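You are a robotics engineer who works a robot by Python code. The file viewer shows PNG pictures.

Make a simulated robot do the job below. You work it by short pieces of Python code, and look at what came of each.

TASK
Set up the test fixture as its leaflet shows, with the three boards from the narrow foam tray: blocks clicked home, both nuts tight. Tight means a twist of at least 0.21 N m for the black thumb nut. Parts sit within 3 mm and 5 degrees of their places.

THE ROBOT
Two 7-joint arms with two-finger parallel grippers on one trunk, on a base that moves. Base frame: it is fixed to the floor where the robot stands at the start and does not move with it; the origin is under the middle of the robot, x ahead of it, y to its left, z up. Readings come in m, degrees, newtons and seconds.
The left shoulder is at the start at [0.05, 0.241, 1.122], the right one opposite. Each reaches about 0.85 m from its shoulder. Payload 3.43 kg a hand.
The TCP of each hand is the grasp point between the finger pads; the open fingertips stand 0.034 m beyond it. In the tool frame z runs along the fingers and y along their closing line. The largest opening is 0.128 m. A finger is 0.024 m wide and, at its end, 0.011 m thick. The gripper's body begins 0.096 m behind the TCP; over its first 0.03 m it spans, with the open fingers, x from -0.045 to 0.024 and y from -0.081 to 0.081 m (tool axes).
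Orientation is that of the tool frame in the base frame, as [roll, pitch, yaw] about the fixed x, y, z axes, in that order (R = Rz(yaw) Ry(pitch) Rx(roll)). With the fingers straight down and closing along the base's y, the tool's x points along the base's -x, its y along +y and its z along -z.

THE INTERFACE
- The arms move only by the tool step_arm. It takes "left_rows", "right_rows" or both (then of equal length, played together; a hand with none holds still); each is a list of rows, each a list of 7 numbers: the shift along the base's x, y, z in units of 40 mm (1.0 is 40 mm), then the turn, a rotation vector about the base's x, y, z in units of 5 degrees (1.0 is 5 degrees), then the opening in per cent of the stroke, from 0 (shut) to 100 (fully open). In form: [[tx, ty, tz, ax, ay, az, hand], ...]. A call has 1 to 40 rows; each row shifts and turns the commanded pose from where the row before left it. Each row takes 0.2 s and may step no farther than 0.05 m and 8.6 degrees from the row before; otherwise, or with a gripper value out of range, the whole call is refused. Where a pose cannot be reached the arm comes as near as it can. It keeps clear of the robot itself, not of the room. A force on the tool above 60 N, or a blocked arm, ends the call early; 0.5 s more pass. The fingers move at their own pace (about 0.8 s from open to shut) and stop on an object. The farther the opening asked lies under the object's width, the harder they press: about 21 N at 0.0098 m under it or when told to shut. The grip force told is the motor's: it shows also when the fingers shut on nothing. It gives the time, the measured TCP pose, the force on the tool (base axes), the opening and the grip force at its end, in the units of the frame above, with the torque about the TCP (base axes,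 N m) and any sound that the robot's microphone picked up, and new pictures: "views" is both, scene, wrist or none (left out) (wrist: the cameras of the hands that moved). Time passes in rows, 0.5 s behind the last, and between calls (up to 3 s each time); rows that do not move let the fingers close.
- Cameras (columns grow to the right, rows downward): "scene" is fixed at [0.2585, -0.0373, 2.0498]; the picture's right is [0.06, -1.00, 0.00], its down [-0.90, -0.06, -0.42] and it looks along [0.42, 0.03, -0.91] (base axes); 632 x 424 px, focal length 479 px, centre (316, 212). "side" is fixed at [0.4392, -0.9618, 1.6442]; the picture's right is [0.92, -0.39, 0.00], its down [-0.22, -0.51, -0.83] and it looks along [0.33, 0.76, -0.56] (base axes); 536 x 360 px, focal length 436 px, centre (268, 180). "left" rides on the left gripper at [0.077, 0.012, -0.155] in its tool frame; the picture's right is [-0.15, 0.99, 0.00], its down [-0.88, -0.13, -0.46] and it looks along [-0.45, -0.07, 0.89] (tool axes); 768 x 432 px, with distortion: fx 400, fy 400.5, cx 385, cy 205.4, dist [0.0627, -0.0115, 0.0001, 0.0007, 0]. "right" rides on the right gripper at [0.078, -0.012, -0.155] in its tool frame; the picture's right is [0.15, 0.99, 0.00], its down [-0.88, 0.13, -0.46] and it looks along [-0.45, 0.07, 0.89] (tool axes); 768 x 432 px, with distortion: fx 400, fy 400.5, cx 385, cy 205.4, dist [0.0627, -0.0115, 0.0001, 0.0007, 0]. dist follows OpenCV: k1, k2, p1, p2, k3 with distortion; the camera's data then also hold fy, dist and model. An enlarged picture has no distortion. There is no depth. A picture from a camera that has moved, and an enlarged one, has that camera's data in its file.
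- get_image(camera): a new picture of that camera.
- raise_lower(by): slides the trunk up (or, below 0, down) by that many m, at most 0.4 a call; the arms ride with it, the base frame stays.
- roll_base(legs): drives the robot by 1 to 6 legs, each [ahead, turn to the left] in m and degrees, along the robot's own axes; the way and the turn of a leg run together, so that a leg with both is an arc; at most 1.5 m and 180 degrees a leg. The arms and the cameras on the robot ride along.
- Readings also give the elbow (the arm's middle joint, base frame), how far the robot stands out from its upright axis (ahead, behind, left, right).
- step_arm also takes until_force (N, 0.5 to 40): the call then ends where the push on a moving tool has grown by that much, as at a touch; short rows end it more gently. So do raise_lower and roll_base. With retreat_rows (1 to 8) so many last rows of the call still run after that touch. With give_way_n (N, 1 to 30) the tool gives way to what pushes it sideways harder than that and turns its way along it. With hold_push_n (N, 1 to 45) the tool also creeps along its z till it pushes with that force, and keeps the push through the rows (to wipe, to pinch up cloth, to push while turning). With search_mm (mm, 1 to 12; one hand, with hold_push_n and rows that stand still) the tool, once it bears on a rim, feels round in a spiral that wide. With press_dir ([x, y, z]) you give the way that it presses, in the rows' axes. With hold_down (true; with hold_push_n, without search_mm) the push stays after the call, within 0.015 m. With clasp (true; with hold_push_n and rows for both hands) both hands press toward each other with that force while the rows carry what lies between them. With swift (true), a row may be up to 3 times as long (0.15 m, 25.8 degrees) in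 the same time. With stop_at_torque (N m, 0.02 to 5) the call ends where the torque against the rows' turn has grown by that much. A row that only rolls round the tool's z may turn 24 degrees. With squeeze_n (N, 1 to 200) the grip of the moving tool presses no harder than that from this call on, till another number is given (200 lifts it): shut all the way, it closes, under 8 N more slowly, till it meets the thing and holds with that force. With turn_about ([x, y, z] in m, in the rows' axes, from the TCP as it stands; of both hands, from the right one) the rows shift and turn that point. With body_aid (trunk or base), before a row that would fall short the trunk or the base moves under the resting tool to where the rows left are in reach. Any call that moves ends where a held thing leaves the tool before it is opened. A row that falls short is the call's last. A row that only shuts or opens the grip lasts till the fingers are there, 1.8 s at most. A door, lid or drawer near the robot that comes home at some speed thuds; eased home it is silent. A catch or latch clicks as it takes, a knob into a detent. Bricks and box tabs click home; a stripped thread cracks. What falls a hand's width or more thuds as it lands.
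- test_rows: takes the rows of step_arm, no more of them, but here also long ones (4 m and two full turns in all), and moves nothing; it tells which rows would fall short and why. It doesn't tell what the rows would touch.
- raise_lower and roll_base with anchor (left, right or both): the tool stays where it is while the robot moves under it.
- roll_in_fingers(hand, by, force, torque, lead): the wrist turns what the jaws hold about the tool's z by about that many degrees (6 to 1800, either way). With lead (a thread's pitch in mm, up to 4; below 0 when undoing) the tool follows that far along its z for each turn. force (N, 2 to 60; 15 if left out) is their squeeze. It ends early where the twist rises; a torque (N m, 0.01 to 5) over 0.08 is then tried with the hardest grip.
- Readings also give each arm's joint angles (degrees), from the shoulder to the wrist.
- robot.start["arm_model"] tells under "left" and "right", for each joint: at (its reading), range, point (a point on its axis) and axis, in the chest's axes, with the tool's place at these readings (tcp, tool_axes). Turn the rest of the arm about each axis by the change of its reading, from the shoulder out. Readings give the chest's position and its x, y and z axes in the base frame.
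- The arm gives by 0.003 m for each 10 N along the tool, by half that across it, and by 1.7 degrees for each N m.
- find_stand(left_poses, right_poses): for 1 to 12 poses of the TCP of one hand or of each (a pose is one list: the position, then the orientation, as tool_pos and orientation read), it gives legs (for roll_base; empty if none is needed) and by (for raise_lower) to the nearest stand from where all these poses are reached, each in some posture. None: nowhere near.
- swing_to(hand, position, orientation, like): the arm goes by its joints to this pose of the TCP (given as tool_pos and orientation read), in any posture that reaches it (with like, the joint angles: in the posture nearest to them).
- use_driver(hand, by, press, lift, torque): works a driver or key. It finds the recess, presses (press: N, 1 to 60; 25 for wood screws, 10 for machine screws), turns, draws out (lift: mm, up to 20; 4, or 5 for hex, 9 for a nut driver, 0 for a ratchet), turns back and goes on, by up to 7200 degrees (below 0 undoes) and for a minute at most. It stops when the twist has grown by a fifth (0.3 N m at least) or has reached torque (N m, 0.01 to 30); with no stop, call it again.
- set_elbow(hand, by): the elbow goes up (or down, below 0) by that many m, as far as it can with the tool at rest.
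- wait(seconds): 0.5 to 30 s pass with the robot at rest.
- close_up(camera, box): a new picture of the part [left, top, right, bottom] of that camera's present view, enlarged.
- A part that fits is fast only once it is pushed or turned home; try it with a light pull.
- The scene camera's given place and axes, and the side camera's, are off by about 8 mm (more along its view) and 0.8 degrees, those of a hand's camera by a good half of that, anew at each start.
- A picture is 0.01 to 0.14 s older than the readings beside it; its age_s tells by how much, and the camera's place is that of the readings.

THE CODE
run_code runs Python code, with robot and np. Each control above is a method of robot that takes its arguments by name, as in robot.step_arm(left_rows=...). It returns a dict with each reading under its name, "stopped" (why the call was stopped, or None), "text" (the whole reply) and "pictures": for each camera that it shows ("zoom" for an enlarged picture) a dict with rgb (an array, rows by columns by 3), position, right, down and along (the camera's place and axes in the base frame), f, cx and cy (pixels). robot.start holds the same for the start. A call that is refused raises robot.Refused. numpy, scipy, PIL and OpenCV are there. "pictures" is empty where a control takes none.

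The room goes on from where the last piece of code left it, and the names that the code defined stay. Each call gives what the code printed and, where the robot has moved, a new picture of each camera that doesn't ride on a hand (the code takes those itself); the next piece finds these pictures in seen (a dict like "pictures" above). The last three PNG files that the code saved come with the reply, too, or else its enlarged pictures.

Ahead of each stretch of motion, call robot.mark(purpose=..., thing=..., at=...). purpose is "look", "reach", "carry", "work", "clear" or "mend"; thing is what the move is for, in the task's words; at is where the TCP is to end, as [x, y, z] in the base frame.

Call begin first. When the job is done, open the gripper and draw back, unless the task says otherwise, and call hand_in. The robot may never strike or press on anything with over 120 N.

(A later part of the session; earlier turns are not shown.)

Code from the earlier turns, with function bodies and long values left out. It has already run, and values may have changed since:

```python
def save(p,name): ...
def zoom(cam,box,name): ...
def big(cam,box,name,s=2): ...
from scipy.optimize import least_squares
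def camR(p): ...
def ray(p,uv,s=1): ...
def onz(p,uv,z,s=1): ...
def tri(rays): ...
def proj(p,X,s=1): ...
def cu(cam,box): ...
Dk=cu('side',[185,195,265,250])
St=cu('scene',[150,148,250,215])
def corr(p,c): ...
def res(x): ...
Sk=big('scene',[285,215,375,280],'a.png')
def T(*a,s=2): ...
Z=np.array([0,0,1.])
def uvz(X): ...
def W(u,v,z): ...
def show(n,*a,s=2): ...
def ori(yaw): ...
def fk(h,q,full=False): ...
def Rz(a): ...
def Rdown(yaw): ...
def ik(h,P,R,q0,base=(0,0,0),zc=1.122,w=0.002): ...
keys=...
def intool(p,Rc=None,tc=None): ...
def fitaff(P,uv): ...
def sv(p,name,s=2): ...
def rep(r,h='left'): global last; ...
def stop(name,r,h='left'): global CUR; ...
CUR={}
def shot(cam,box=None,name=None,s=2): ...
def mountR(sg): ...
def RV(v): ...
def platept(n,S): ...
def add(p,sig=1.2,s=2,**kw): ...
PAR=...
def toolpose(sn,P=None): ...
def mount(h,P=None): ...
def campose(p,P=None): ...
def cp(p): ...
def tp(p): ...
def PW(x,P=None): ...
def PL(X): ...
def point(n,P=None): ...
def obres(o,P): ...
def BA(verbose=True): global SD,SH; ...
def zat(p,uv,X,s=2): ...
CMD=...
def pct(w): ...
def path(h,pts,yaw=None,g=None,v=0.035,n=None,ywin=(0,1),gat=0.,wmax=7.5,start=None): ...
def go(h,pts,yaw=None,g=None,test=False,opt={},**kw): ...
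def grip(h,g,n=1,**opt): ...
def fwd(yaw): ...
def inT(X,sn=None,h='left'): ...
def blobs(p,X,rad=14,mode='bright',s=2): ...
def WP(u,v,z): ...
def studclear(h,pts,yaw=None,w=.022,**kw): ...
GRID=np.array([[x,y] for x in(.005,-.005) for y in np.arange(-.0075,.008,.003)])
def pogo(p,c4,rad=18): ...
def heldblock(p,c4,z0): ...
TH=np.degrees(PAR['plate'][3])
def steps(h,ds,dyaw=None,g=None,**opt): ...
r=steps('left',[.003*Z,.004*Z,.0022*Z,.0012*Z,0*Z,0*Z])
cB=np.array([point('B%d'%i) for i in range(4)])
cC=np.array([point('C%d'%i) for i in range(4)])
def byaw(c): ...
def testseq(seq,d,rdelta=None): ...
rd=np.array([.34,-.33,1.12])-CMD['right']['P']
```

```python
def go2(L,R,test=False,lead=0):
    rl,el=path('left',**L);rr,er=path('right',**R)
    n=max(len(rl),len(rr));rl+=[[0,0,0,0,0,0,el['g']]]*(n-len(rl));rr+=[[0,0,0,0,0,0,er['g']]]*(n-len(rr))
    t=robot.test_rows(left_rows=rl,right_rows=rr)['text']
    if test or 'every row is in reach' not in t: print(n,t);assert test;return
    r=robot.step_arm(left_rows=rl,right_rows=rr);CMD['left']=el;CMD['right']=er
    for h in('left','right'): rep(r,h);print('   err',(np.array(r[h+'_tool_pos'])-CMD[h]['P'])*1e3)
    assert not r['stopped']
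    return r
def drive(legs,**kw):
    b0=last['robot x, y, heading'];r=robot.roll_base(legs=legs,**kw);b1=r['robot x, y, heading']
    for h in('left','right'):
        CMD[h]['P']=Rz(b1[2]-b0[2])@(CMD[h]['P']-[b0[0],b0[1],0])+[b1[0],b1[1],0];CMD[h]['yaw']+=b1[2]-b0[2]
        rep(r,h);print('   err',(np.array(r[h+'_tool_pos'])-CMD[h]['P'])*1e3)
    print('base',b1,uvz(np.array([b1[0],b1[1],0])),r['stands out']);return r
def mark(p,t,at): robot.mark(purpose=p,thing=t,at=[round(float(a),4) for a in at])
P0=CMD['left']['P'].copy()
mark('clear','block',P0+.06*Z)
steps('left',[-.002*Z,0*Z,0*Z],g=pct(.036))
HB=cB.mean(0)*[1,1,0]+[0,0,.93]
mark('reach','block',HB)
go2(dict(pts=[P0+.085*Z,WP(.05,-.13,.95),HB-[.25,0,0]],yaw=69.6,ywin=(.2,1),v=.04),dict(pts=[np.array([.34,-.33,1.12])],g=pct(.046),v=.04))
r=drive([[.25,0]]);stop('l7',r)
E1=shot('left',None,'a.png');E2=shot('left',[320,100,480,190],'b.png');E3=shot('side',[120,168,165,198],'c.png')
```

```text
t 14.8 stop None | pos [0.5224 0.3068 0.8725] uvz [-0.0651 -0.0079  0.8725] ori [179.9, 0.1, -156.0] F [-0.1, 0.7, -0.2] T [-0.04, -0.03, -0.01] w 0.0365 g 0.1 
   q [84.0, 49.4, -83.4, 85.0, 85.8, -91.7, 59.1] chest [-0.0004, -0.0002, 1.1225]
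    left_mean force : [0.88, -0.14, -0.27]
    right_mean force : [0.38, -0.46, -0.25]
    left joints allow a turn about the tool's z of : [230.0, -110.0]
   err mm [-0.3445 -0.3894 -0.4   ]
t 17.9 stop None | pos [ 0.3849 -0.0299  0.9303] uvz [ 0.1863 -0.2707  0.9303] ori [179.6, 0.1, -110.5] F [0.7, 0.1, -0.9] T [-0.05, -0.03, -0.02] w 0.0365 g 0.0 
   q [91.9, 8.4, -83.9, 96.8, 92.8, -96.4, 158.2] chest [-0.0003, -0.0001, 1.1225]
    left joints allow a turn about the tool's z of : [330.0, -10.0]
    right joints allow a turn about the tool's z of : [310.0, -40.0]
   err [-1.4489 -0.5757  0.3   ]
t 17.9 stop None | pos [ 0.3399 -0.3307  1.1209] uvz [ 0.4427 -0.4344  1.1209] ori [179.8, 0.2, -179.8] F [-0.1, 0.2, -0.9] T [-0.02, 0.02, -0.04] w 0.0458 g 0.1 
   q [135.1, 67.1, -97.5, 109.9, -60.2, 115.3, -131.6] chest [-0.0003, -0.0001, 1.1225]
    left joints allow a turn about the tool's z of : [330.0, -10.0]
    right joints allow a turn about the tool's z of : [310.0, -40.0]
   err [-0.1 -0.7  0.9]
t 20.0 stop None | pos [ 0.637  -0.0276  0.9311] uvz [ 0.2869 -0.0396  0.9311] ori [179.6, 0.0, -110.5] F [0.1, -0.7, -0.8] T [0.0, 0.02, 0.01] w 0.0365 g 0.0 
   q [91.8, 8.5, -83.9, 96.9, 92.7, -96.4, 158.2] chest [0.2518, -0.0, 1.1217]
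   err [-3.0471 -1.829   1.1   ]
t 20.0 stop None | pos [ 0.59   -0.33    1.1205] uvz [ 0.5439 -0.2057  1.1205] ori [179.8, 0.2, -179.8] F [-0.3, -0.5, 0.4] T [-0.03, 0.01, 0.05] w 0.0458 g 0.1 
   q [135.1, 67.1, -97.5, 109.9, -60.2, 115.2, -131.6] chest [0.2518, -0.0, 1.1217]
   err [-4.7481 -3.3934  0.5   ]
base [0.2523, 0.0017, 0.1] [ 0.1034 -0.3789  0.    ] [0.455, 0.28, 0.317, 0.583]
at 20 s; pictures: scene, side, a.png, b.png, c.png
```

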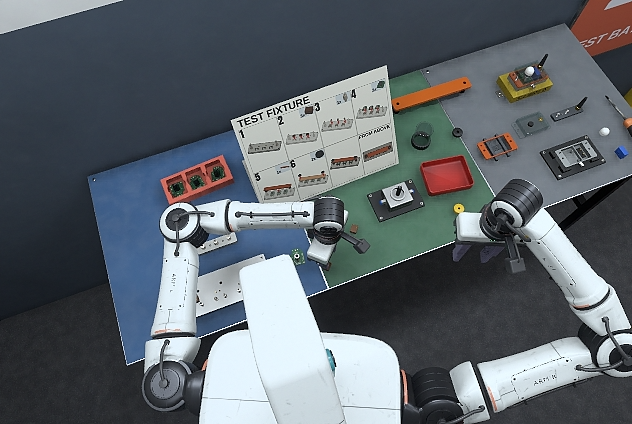

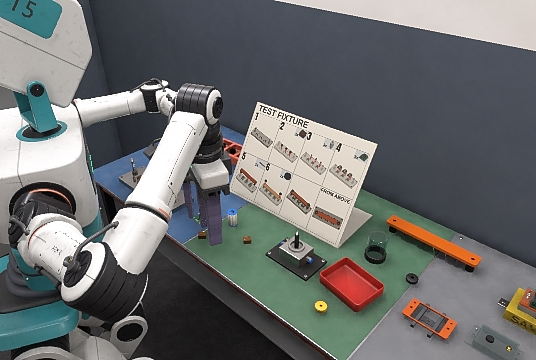

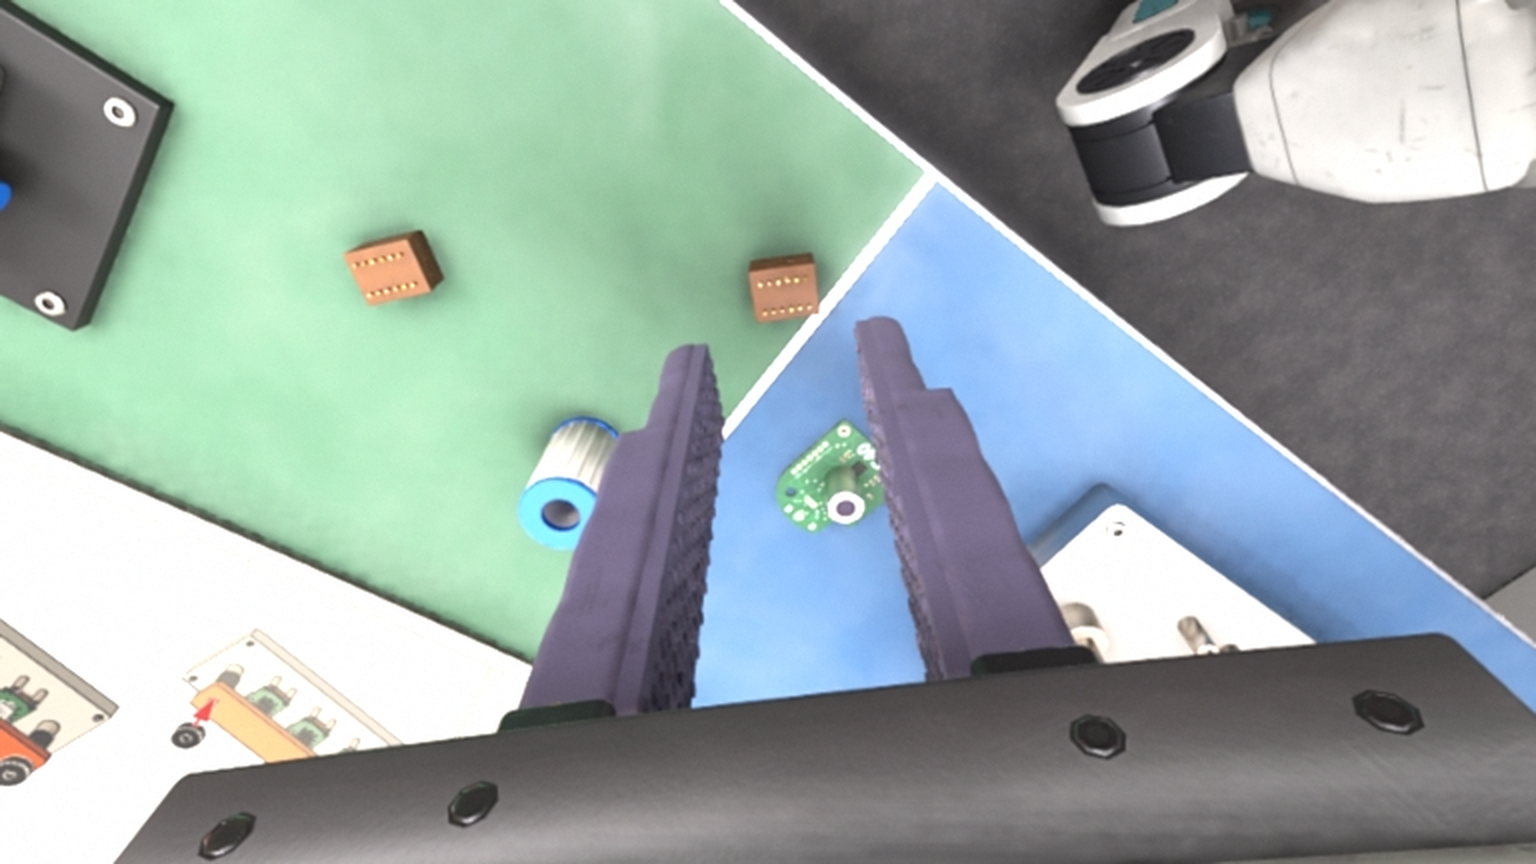

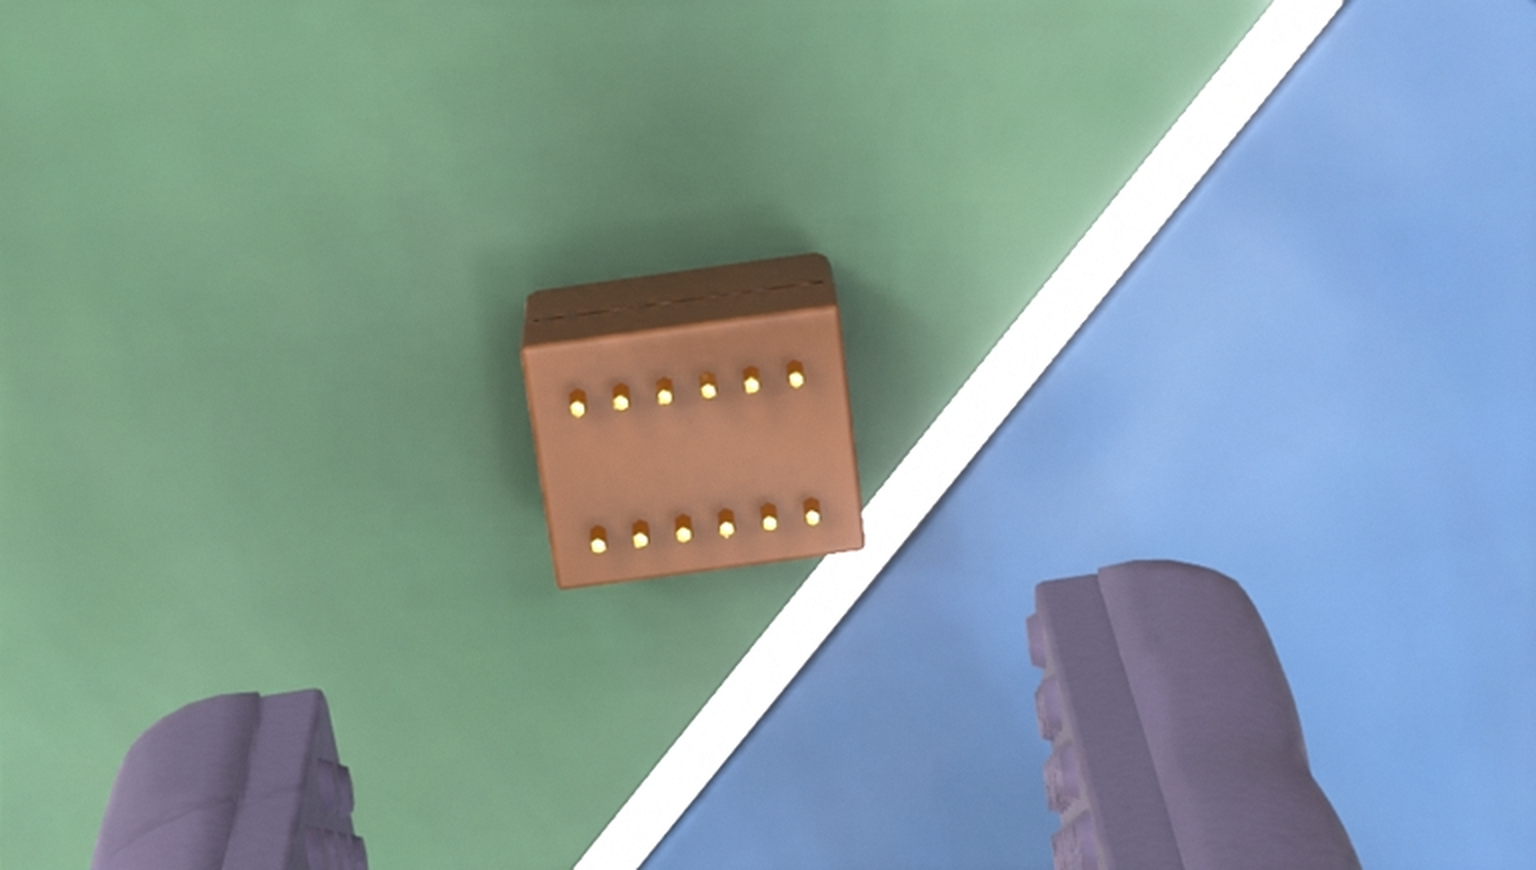

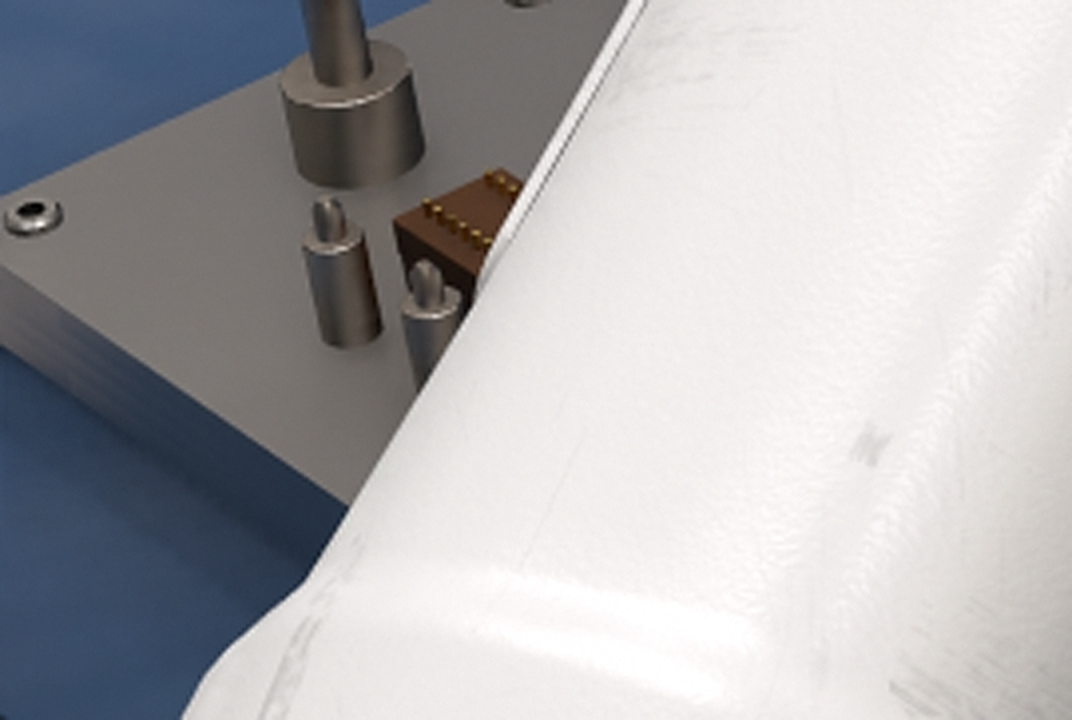

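```python
CMD['left'].update(P=np.array([.6384,-.0292,.93]),yaw=69.6);CMD['right'].update(P=np.array([.5915,-.33,1.12]),yaw=0.)
add(E2,sig=2.5,B1=(521,349),B2=(837,306),B3=(864,547),B0=(558,589))
E4=shot('left',[130,90,290,180],'a.png');E5=shot('left',[240,170,640,350],'b.png')
BA(False)
def blockpose(p,c4,z):
    X=np.array([onz(cp(p),uv,z,2) for uv in pogo(p,c4)]);d=X[5]-X[0]+X[11]-X[6];print('len',np.linalg.norm(d)/2)
    return X.mean(0),np.degrees(np.arctan2(-d[0],d[1]))
bB,yB=blockpose(E2,[(577,408),(796,379),(812,516),(598,545)],.8346);print(bB,yB,[point('B%d'%i) for i in range(4)],toolpose('l7'))
```

```text
chi2 196.3 n 376 bad [('side', None, 'B1', array([-6.9,  1.3]))]
len 0.015017416531729567
[ 0.6366 -0.0281  0.8346] 68.44847807437937 [array([ 0.6498, -0.0241,  0.8323]), array([ 0.6436, -0.0405,  0.8323]), array([ 0.623 , -0.0327,  0.8329]), array([ 0.6294, -0.0164,  0.8326])] (array([ 0.637 , -0.0287,  0.9307]), array([[-0.3494, -0.937 , -0.0043],
       [-0.937 ,  0.3494,  0.004 ],
       [-0.0022,  0.0054, -1.    ]]))
at 20 s; pictures: a.png, b.png
```

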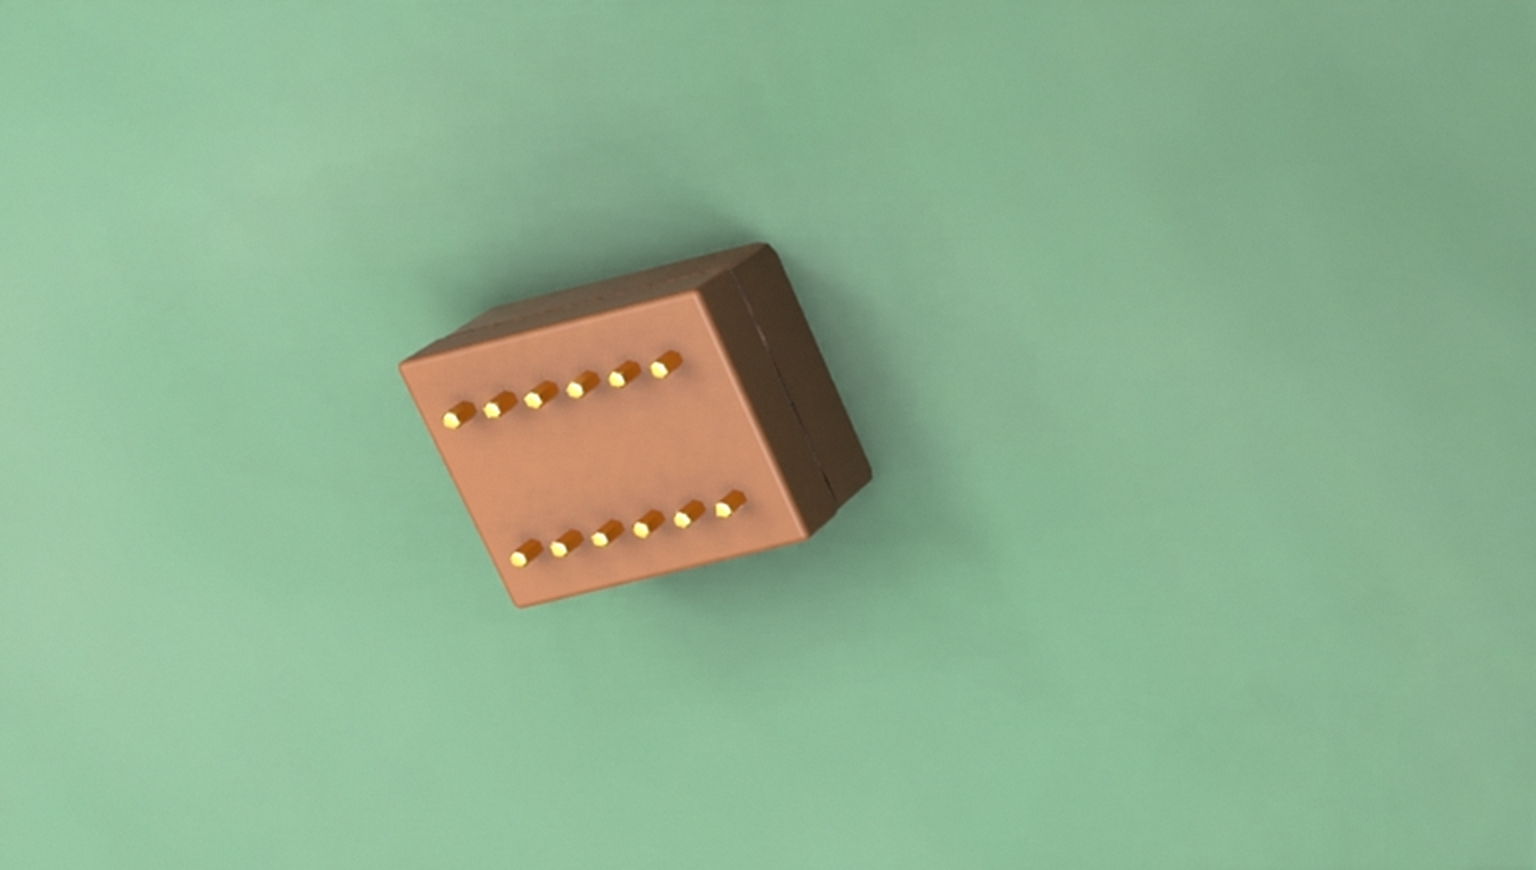

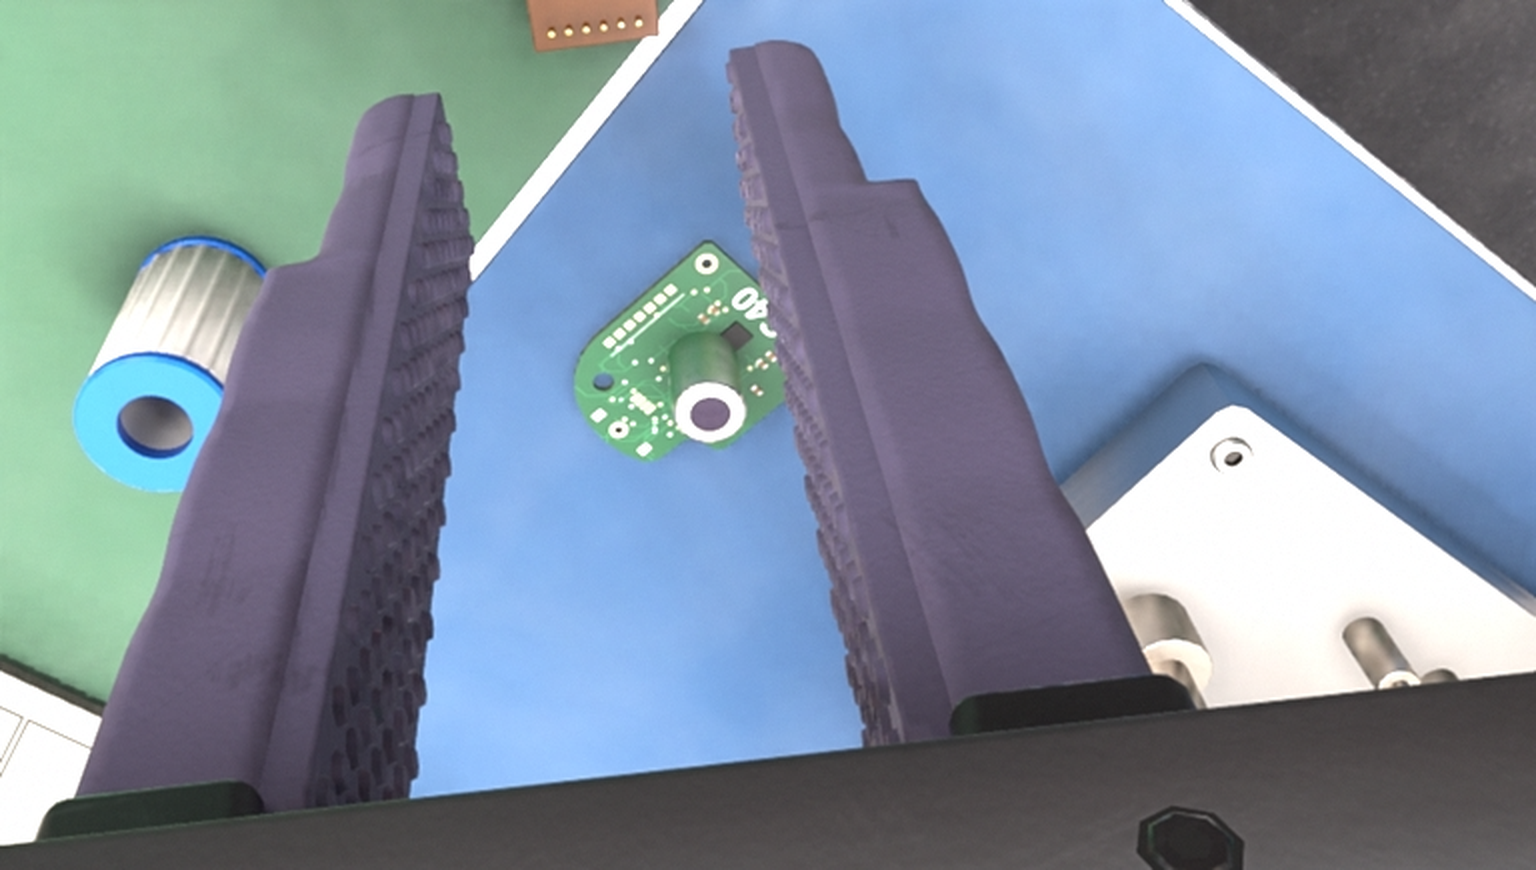

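```python
add(E4,sig=2.5,C1=(398,363),C2=(699,290),C3=(808,540),C0=(516,609));add(E5,s40=(710,413),filt=(156,426),FR=(1234,458))
BA(False)
bB,yB=blockpose(E2,[(577,408),(796,379),(812,516),(598,545)],.8346);bC,yC=blockpose(E4,[(451,420),(659,368),(723,509),(518,558)],.8346);print(bB,yB,bC,yC,toolpose('l7')[0])
G=bB+.001*fwd(yB);G[2]=.8565
mark('reach','block',G)
go('left',[G],yaw=yB,n=6);stop('l8',last)
B1=shot('left',[300,150,500,262],'a.png')
def predblock(p,x=.0005,y=0,z=.0231): return proj(tp(p),np.c_[GRID[[0,5,11,6]],np.zeros(4)]+[x,y,z],2)
heldblock(B1,predblock(B1),.0228)
```

```text
chi2 200.8 n 390 bad [('side', None, 'B1', array([-7. ,  1.1]))]
len 0.015015881202711375
len 0.015020616920571493
[ 0.6366 -0.0281  0.8346] 68.45199974516198 [ 0.7462 -0.0974  0.8346] 73.93717392268937 [ 0.637  -0.0287  0.9307]
t 21.6 stop None | pos [ 0.6353 -0.0274  0.857 ] uvz [ 0.2861 -0.041   0.857 ] ori [179.5, 0.4, -111.8] F [-0.7, 0.1, -0.2] T [0.01, -0.02, 0.0] w 0.0365 g 0.0 
   q [84.7, 9.1, -89.6, 97.7, 85.0, -90.7, 156.8] chest [0.2522, -0.0, 1.1217]
    left joints allow a turn about the tool's z of : [330.0, -10.0]
   err mm [-1.6614 -0.1935  0.5   ]
in tool [ 1.2825 -0.736  22.8717] [ 0.7334 -0.289  -0.0415] rms 0.19657702261052698
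bottom in plate [287.3282 -41.5789 -16.937 ] yaw err 44.124272002218326 tilt [ 0.0082  0.0097 -0.9999] tool [286.2462 -41.3235  21.4474] [-0.0055  0.0097 -0.9999] cmd [286.7483 -39.728   20.9474]
at 22 s; pictures: scene, side, a.png
```

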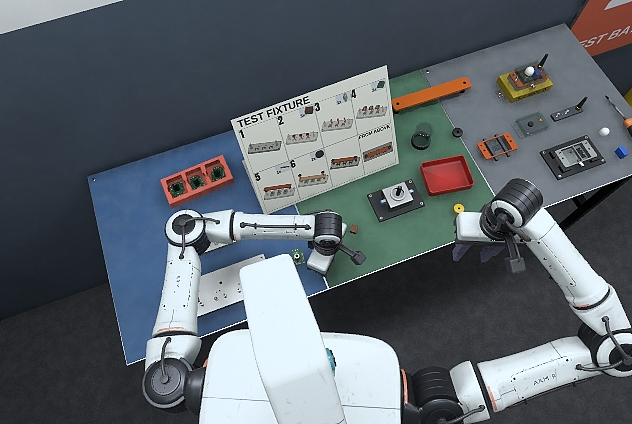

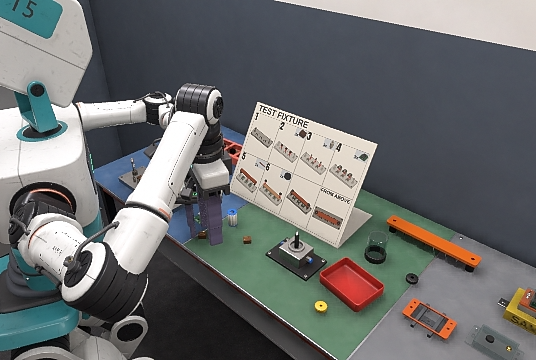

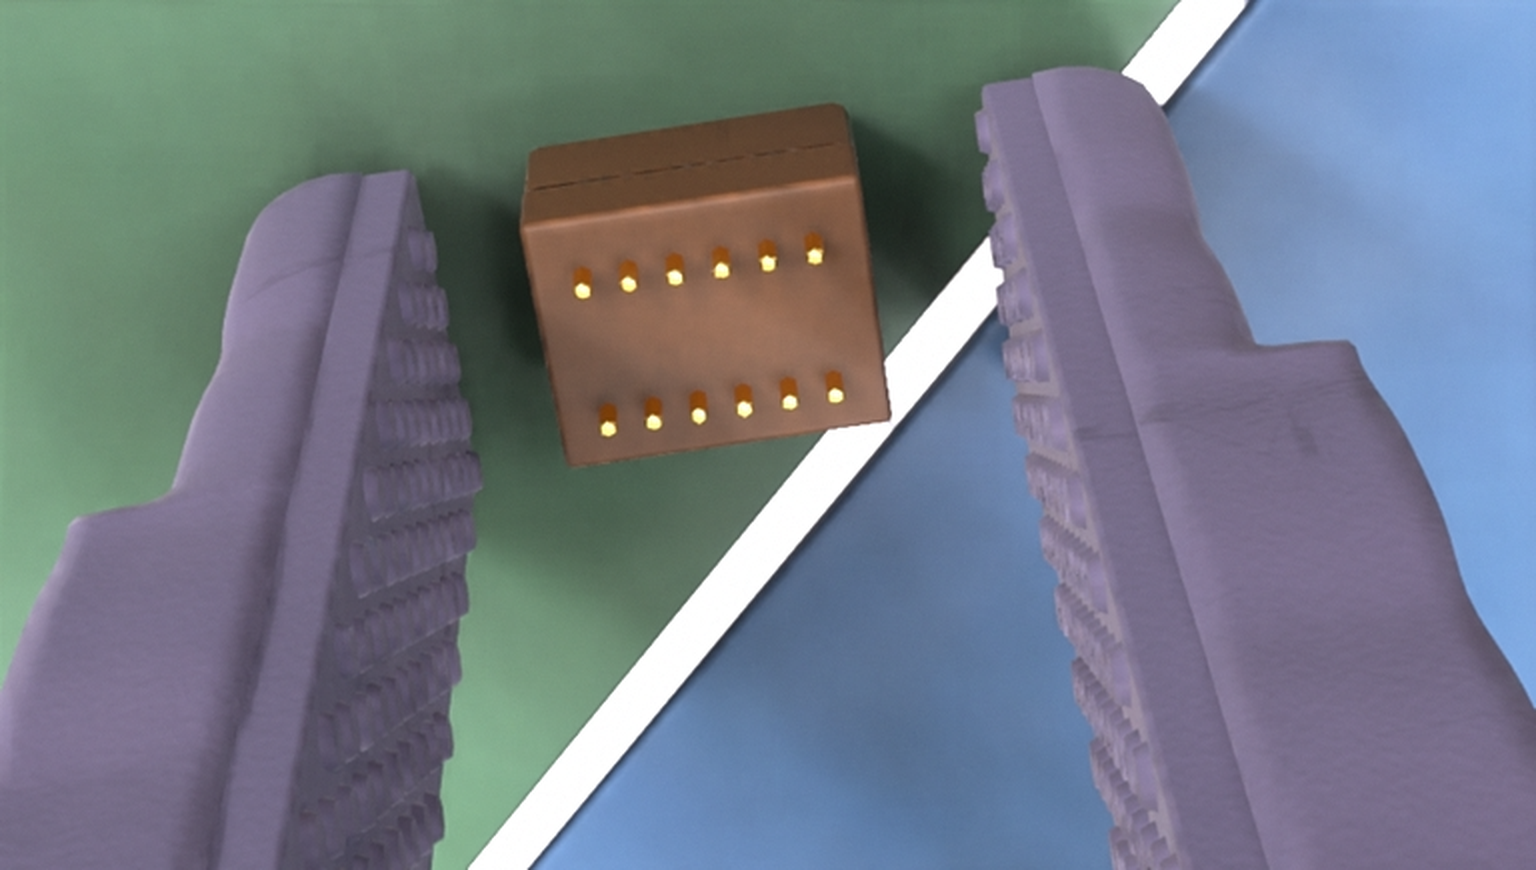

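```python
grip('left',0)
pts=[CMD['left']['P']*[1,1,0]+.953*Z,WP(.14,-.035,.957),WP(-.003,-.006,.953),WP(-.003,-.006,.885)]
c=studclear('left',pts,TH,ywin=(.1,.85));print(c)
assert 0.017<last['left_width']<0.024 and c>.01
mark('carry','block',WP(-.003,-.006,.873))
go('left',pts,TH,ywin=(.1,.85),v=.036);stop('l9',last)
def platenames(): return ['FL','BL','FR','BR','sL','sR']+['h%d'%i for i in(1,2,3)]+[a+str(i)+b for a in'pg' for i in(1,2,3) for b in'ab']
def predict(p,names=None):
    out={}
    for n in names or platenames():
        uv=proj(cp(p),point(n),2)[0]
        if 0<uv[0]<2*p['rgb'].shape[1] and 0<uv[1]<2*p['rgb'].shape[0]: out[n]=tuple(int(round(a)) for a in uv)
    return out
C1=shot('left',[300,120,500,232],'a.png');C2=shot('left',[130,60,650,320],'b.png')
print(predict(C2))
```

```text
t 22.3 stop None | pos [ 0.6354 -0.0274  0.8569] uvz [ 0.2861 -0.0409  0.8569] ori [179.5, 0.4, -111.8] F [-0.6, 0.2, 0.2] T [-0.02, -0.03, 0.0] w 0.0215 g 20.9 
   q [84.7, 9.1, -89.6, 97.7, 85.0, -90.7, 156.8] chest [0.2523, -0.0, 1.1217]
    left_mean force : [0.03, 0.08, -0.22]
    right_mean force : [-0.37, 0.06, 0.02]
    left joints allow a turn about the tool's z of : [330.0, -10.0]
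0.015025005687604422
t 25.6 stop None | pos [0.548  0.25   0.8857] uvz [-0.0028 -0.0077  0.8857] ori [179.7, 0.2, -156.0] F [0.1, -0.9, -0.2] T [0.02, -0.02, 0.04] w 0.0215 g 20.7 
   q [80.1, 69.4, -79.1, 140.0, 88.9, -94.0, 94.1] chest [0.2508, 0.0005, 1.1204]
    left joints allow a turn about the tool's z of : [260.0, -70.0]
   err mm [-1.3698 -1.0369  0.7   ]
{'FL': (1521, 93), 'BL': (1467, 522), 'FR': (15, 332), 'BR': (184, 695), 'sR': (33, 712), 'h1': (1050, 451), 'h2': (728, 497), 'h3': (419, 541), 'p1a': (1210, 271), 'p1b': (1057, 294), 'p2a': (822, 329), 'p2b': (676, 352), 'p3a': (451, 386), 'p3b': (311, 407), 'g1a': (1155, 348), 'g1b': (1098, 357), 'g2a': (809, 400), 'g2b': (755, 408), 'g3a': (477, 449), 'g3b': (424, 456)}
at 26 s; pictures: scene, side, a.png, b.png
```

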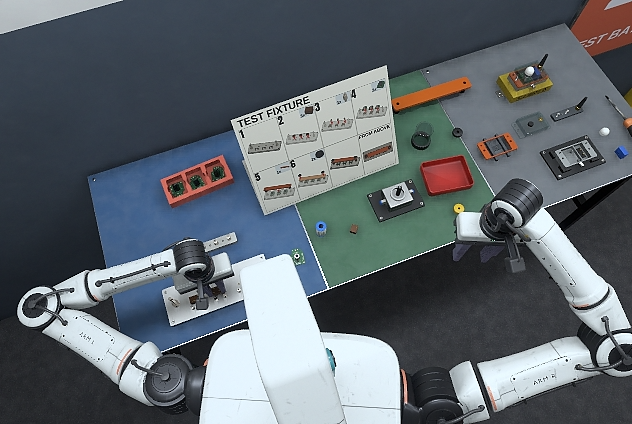

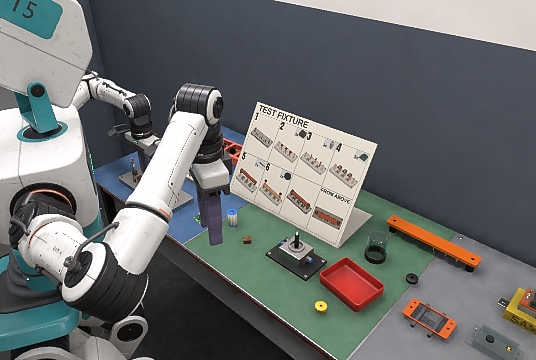

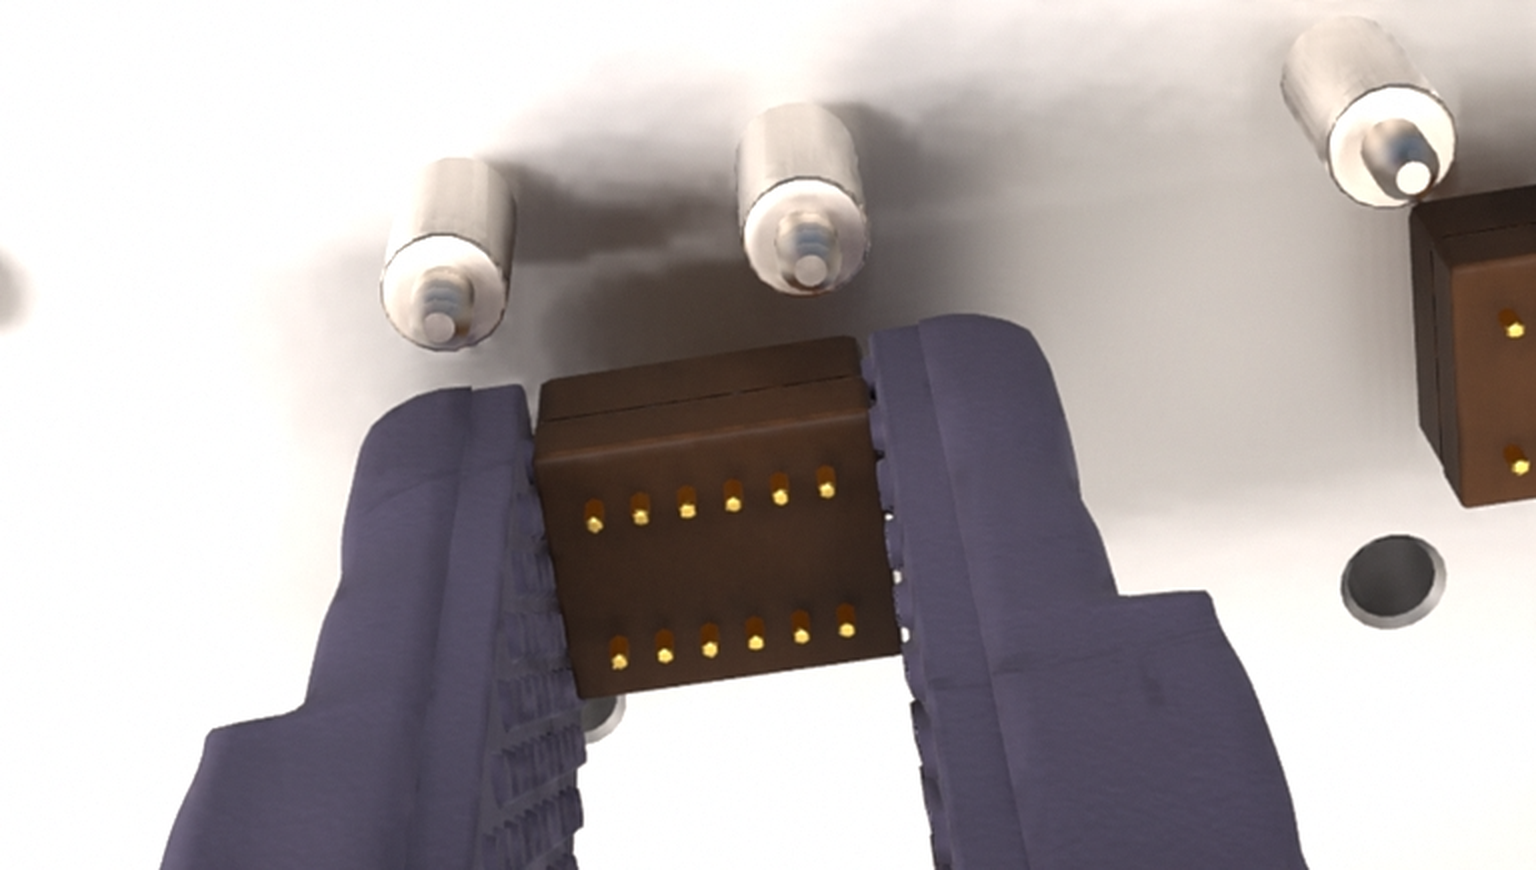

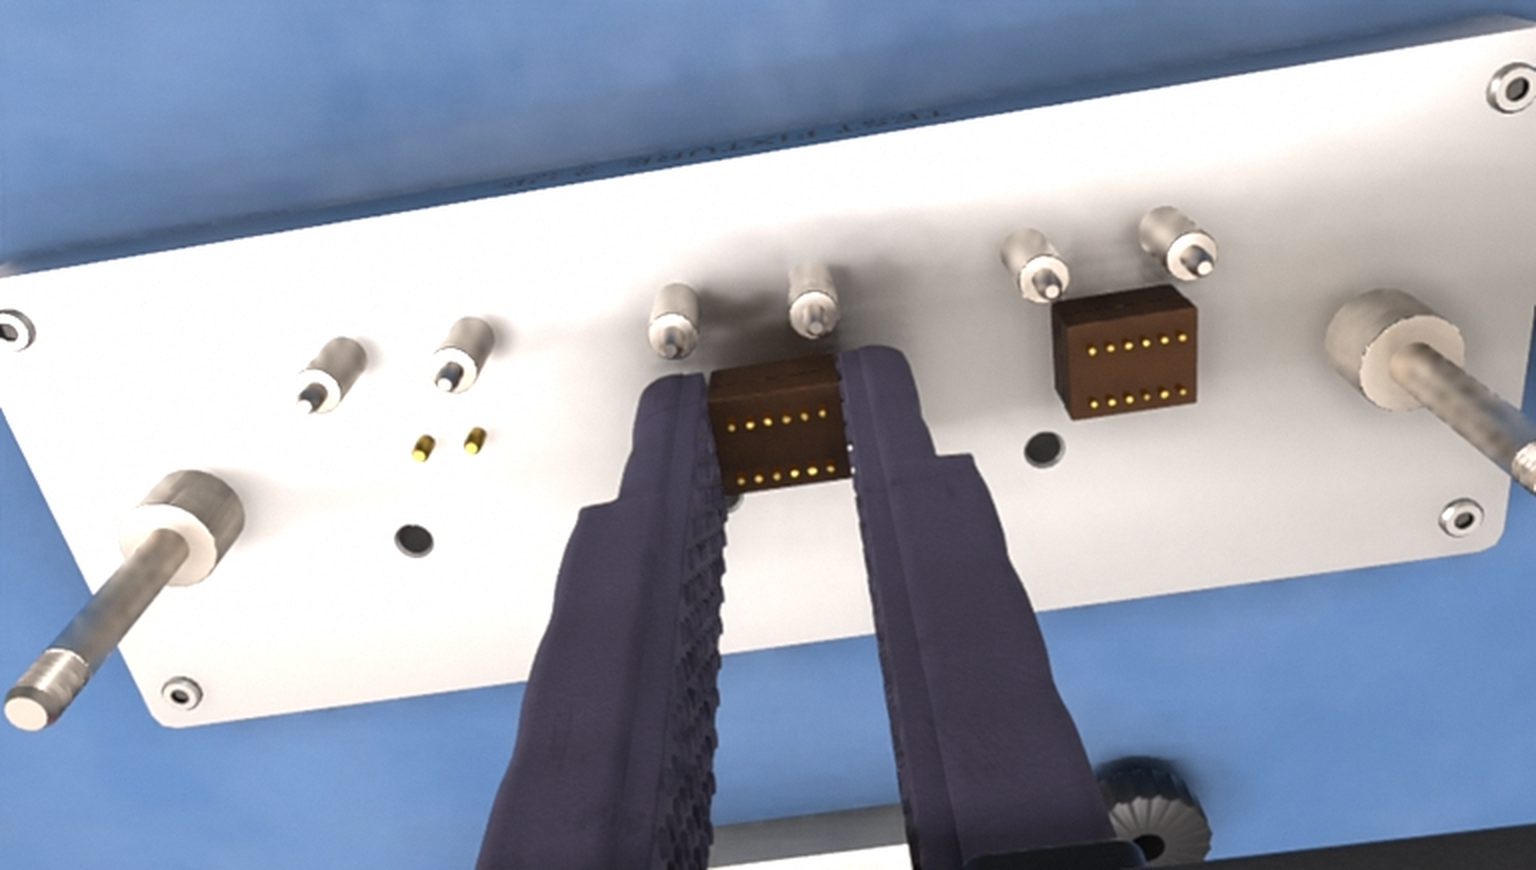

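```python
add(C1,sig=2,p2b=(439,327),p2a=(810,271),p1b=(1413,178),h1=(1393,582))
add(C2,FL=(1517,88),BL=(1464,520),BR=(179,696),sR=(26,712),h3=(414,540),p1a=(1205,268),p3a=(445,385),p3b=(305,407),g3a=(472,448),g3b=(419,455))
BA()
def heldblock(p,c4,z0):
    uv=pogo(p,c4);q=tp(p)
    def f(x): return np.r_[(proj(q,x[:3]+np.c_[GRID,np.zeros(12)]@RV(x[3:]).T,2)-uv).ravel()/.6,(x[2]-z0)/.0004,x[3:5]/.004]
    s=least_squares(f,[0,0,z0,0,0,0],x_scale=.001);x=s.x
    print('in tool',x[:3]*1e3,np.degrees(x[3:]),'rms',np.sqrt(np.mean(s.fun[:24]**2))*.6)
    t,R=toolpose(p['stop']);b=t+R@(x[:3]+RV(x[3:])@[0,0,.015]);Rb=R@RV(x[3:]);yw=np.degrees(np.arctan2(-Rb[0,1],Rb[1,1]))
    print('bottom in plate',PL(b)*1e3,'yaw err',yw-np.degrees(PAR['plate'][3]),'tool',PL(t)*1e3,R[:,2],'cmd',PL(CMD[p['cam']]['P'])*1e3)
    return b,yw
b,yw=heldblock(C1,[(594,523),(827,489),(847,629),(619,661)],.0228)
X,y=blockpose(C2,[(1092,351),(1183,338),(1183,392),(1093,405)],PAR['plate'][2]+.015) if False else (onz(cp(C2),(1137.7,371.5),PAR['plate'][2]+.015,2),0);print(PL(X)*1e3)
```

```text
chi2 216.4 n 418 bad [('side', None, 'B1', array([-7. ,  1.1]))]
left [ 9.3776 -2.2456 -1.9392] [ 0.2141 -0.1273  0.5378] sd [0.4122 0.2306 0.7383] [0.0534 0.0699 0.0549]
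right [-4.6541  5.9354 -0.1928] [ 0.3083  0.0112 -0.0344] sd [0.5167 0.4068 0.7359] [0.0954 0.103  0.0688]
plate [0.556  0.2505 0.8357] 24.105005998338257 [0.0003 0.0003 0.0008 0.001 ]
{'pitch': np.float64(61.98), 'su': np.float64(112.01), 'sh': np.float64(62.48), 'cu': np.float64(130.9), 'cv': np.float64(40.89), 'ch': np.float64(1.65), 'hu': np.float64(10.43), 'hv': np.float64(13.41), 'pu': np.float64(12.0), 'pv': np.float64(-25.79), 'ph': np.float64(21.58), 'gu': np.float64(-3.02), 'gd': np.float64(4.99), 'gv': np.float64(-6.93), 'gh': np.float64(5.59)} [0.0118 0.0007 0.034  0.0002]
in tool [ 1.1517  0.0085 22.6117] [-0.0191 -0.2967  0.0164] rms 0.42667972425329903
bottom in plate [-3.6103 -8.0396 12.4185] yaw err -0.19342464648611113 tool [-3.3773 -7.1123 50.0332] [ 0.0012  0.0068 -1.    ] cmd [-3.1449 -5.816  49.3465]
[-65.0522  -6.778   15.    ]
at 26 s; pictures: none, as the robot has not moved
```

```python
def sync(h='left'): CMD[h]['P']=toolpose(CUR[h])[0].copy()
sync()
d=(PW([-.003,-.0069,0])-b)*[1,1,0];print(d)
steps('left',[d*.6-.002*Z,d*.4-.002*Z]+[-.0015*Z]*7,dyaw=[.1],until_force=6);stop('l10',last)
C1=shot('left',[300,120,500,232],'a.png')
```

```text
[ 0.0013 -0.0001 -0.    ]
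t 27.8 stop None | pos [0.5505 0.2513 0.8735] uvz [-0.003  -0.0049  0.8735] ori [179.7, 0.3, -156.0] F [0.3, 0.1, 4.8] T [0.01, -0.03, -0.01] w 0.0215 g 21.0 
   q [78.2, 69.3, -80.3, 139.6, 86.1, -92.6, 93.8] chest [0.2504, 0.0003, 1.1205]
    left joints allow a turn about the tool's z of : [260.0, -70.0]
    heard : snap
   err mm [1.1189 0.672  2.3133]
at 28 s; pictures: scene, side, a.png
```

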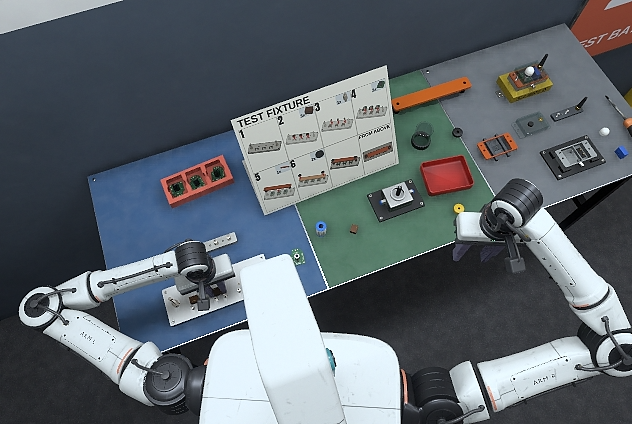

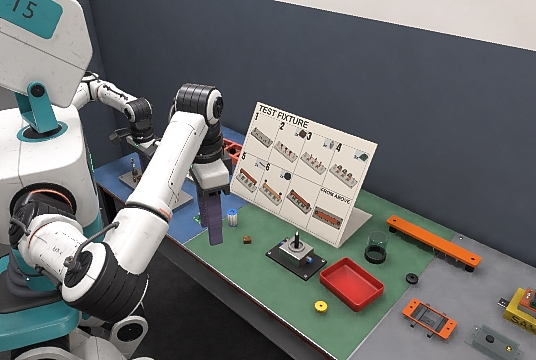

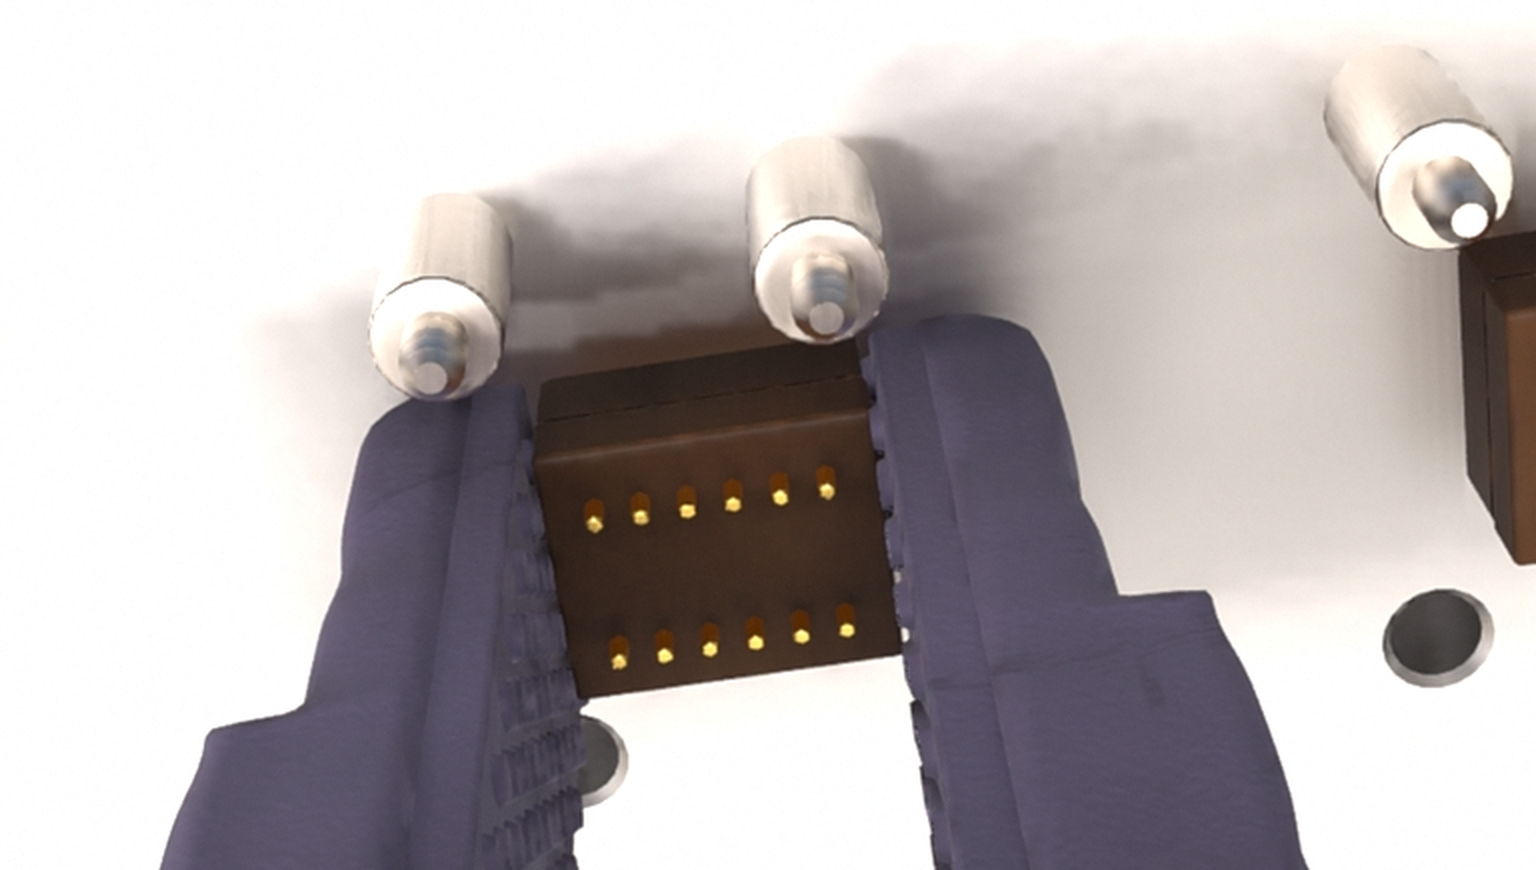

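```python
mark('work','block',WP(-.003,-.006,.873))
z0=last['left_tool_pos'][2]
r=steps('left',[.0026*Z,.0016*Z,0*Z,0*Z])
assert r['left_mean force'][2]<-2 and r['left_tool_pos'][2]-z0<.0012
P0=CMD['left']['P'].copy()
mark('clear','block',P0+.07*Z)
steps('left',[-.0015*Z,0*Z,0*Z],g=pct(.036))
G=bC+.001*fwd(yC);G[2]=.8565
CMD['left']['P'][:2]=.5*(CMD['left']['P'][:2]+last['left_tool_pos'][:2])
pts=[P0*[1,1,0]+.955*Z,WP(.14,-.03,.957),G*[1,1,0]+.94*Z,G]
c=studclear('left',pts,yC,w=.036,ywin=(.15,.85));print(c);assert c>.01
mark('reach','block',G)
go('left',pts,yC,ywin=(.15,.85),v=.038);stop('l11',last)
B1=shot('left',[300,150,500,262],'a.png')
heldblock(B1,predblock(B1,.001),.0228)
```

```text
t 28.6 stop None | pos [0.5495 0.2507 0.8767] uvz [-0.0029 -0.0061  0.8767] ori [179.7, 0.2, -156.0] F [-0.9, 0.4, 0.9] T [0.01, 0.01, 0.0] w 0.0215 g 20.7 
   q [78.6, 69.3, -79.8, 139.6, 86.9, -93.0, 93.8] chest [0.2506, 0.0004, 1.1205]
    left_mean force : [0.03, -0.46, -2.06]
    right_mean force : [-0.02, -0.06, -0.11]
    left joints allow a turn about the tool's z of : [260.0, -70.0]
    heard : pop
   err mm [0.1189 0.072  1.3133]
Traceback (most recent call last):
  File "code34", line 5, in <module>
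    assert r['left_mean force'][2]<-2 and r['left_tool_pos'][2]-z0<.0012
           ^^^^^^^^^^^^^^^^^^^^^^^^^^^^^^^^^^^^^^^^^^^^^^^^^^^^^^^^^^^^^
AssertionError
at 29 s; pictures: scene, side
```

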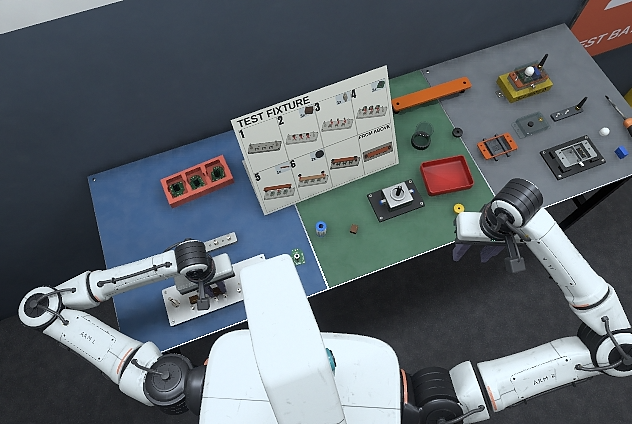

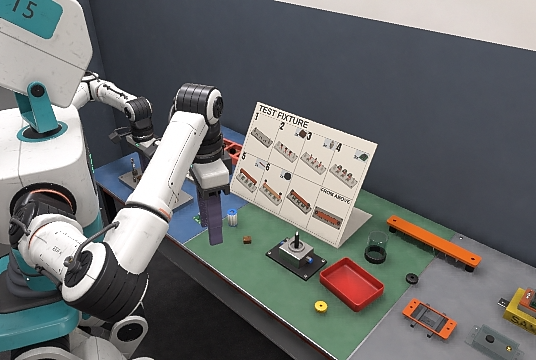

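```python
CMD['left']['P']=np.array(last['left_tool_pos'])
mark('mend','block',WP(-.003,-.006,.873))
steps('left',[.003*Z,.004*Z])
steps('left',[-.003*Z,-.002*Z]+[-.0015*Z]*5+[-.0012*Z,0*Z,0*Z,0*Z],until_force=20);stop('l10b',last)
C1=shot('left',[300,120,500,232],'a.png')
```

```text
t 29.3 stop None | pos [0.5501 0.2514 0.8819] uvz [-0.0033 -0.0052  0.8819] ori [179.7, 0.2, -156.0] F [-0.5, 0.3, 0.0] T [0.01, -0.02, 0.01] w 0.0215 g 20.8 
   q [79.3, 69.3, -79.1, 139.7, 88.1, -93.8, 93.9] chest [0.2507, 0.0005, 1.1204]
    left joints allow a turn about the tool's z of : [260.0, -70.0]
   err mm [ 0.6  0.7 -1.8]
t 31.7 stop None | pos [0.5494 0.2512 0.8715] uvz [-0.0034 -0.0059  0.8715] ori [179.7, 0.3, -156.0] F [-1.1, 1.1, 11.8] T [0.07, 0.06, 0.01] w 0.0215 g 20.6 
   q [77.9, 69.2, -79.9, 139.6, 86.1, -92.8, 93.8] chest [0.2512, -0.0017, 1.1214]
    left_mean force : [-1.15, 1.21, 11.24]
    right_mean force : [0.12, 0.21, -0.2]
    left joints allow a turn about the tool's z of : [260.0, -70.0]
    heard : snap
   err mm [-0.1  0.5  1.5]
at 32 s; pictures: scene, side, a.png
```

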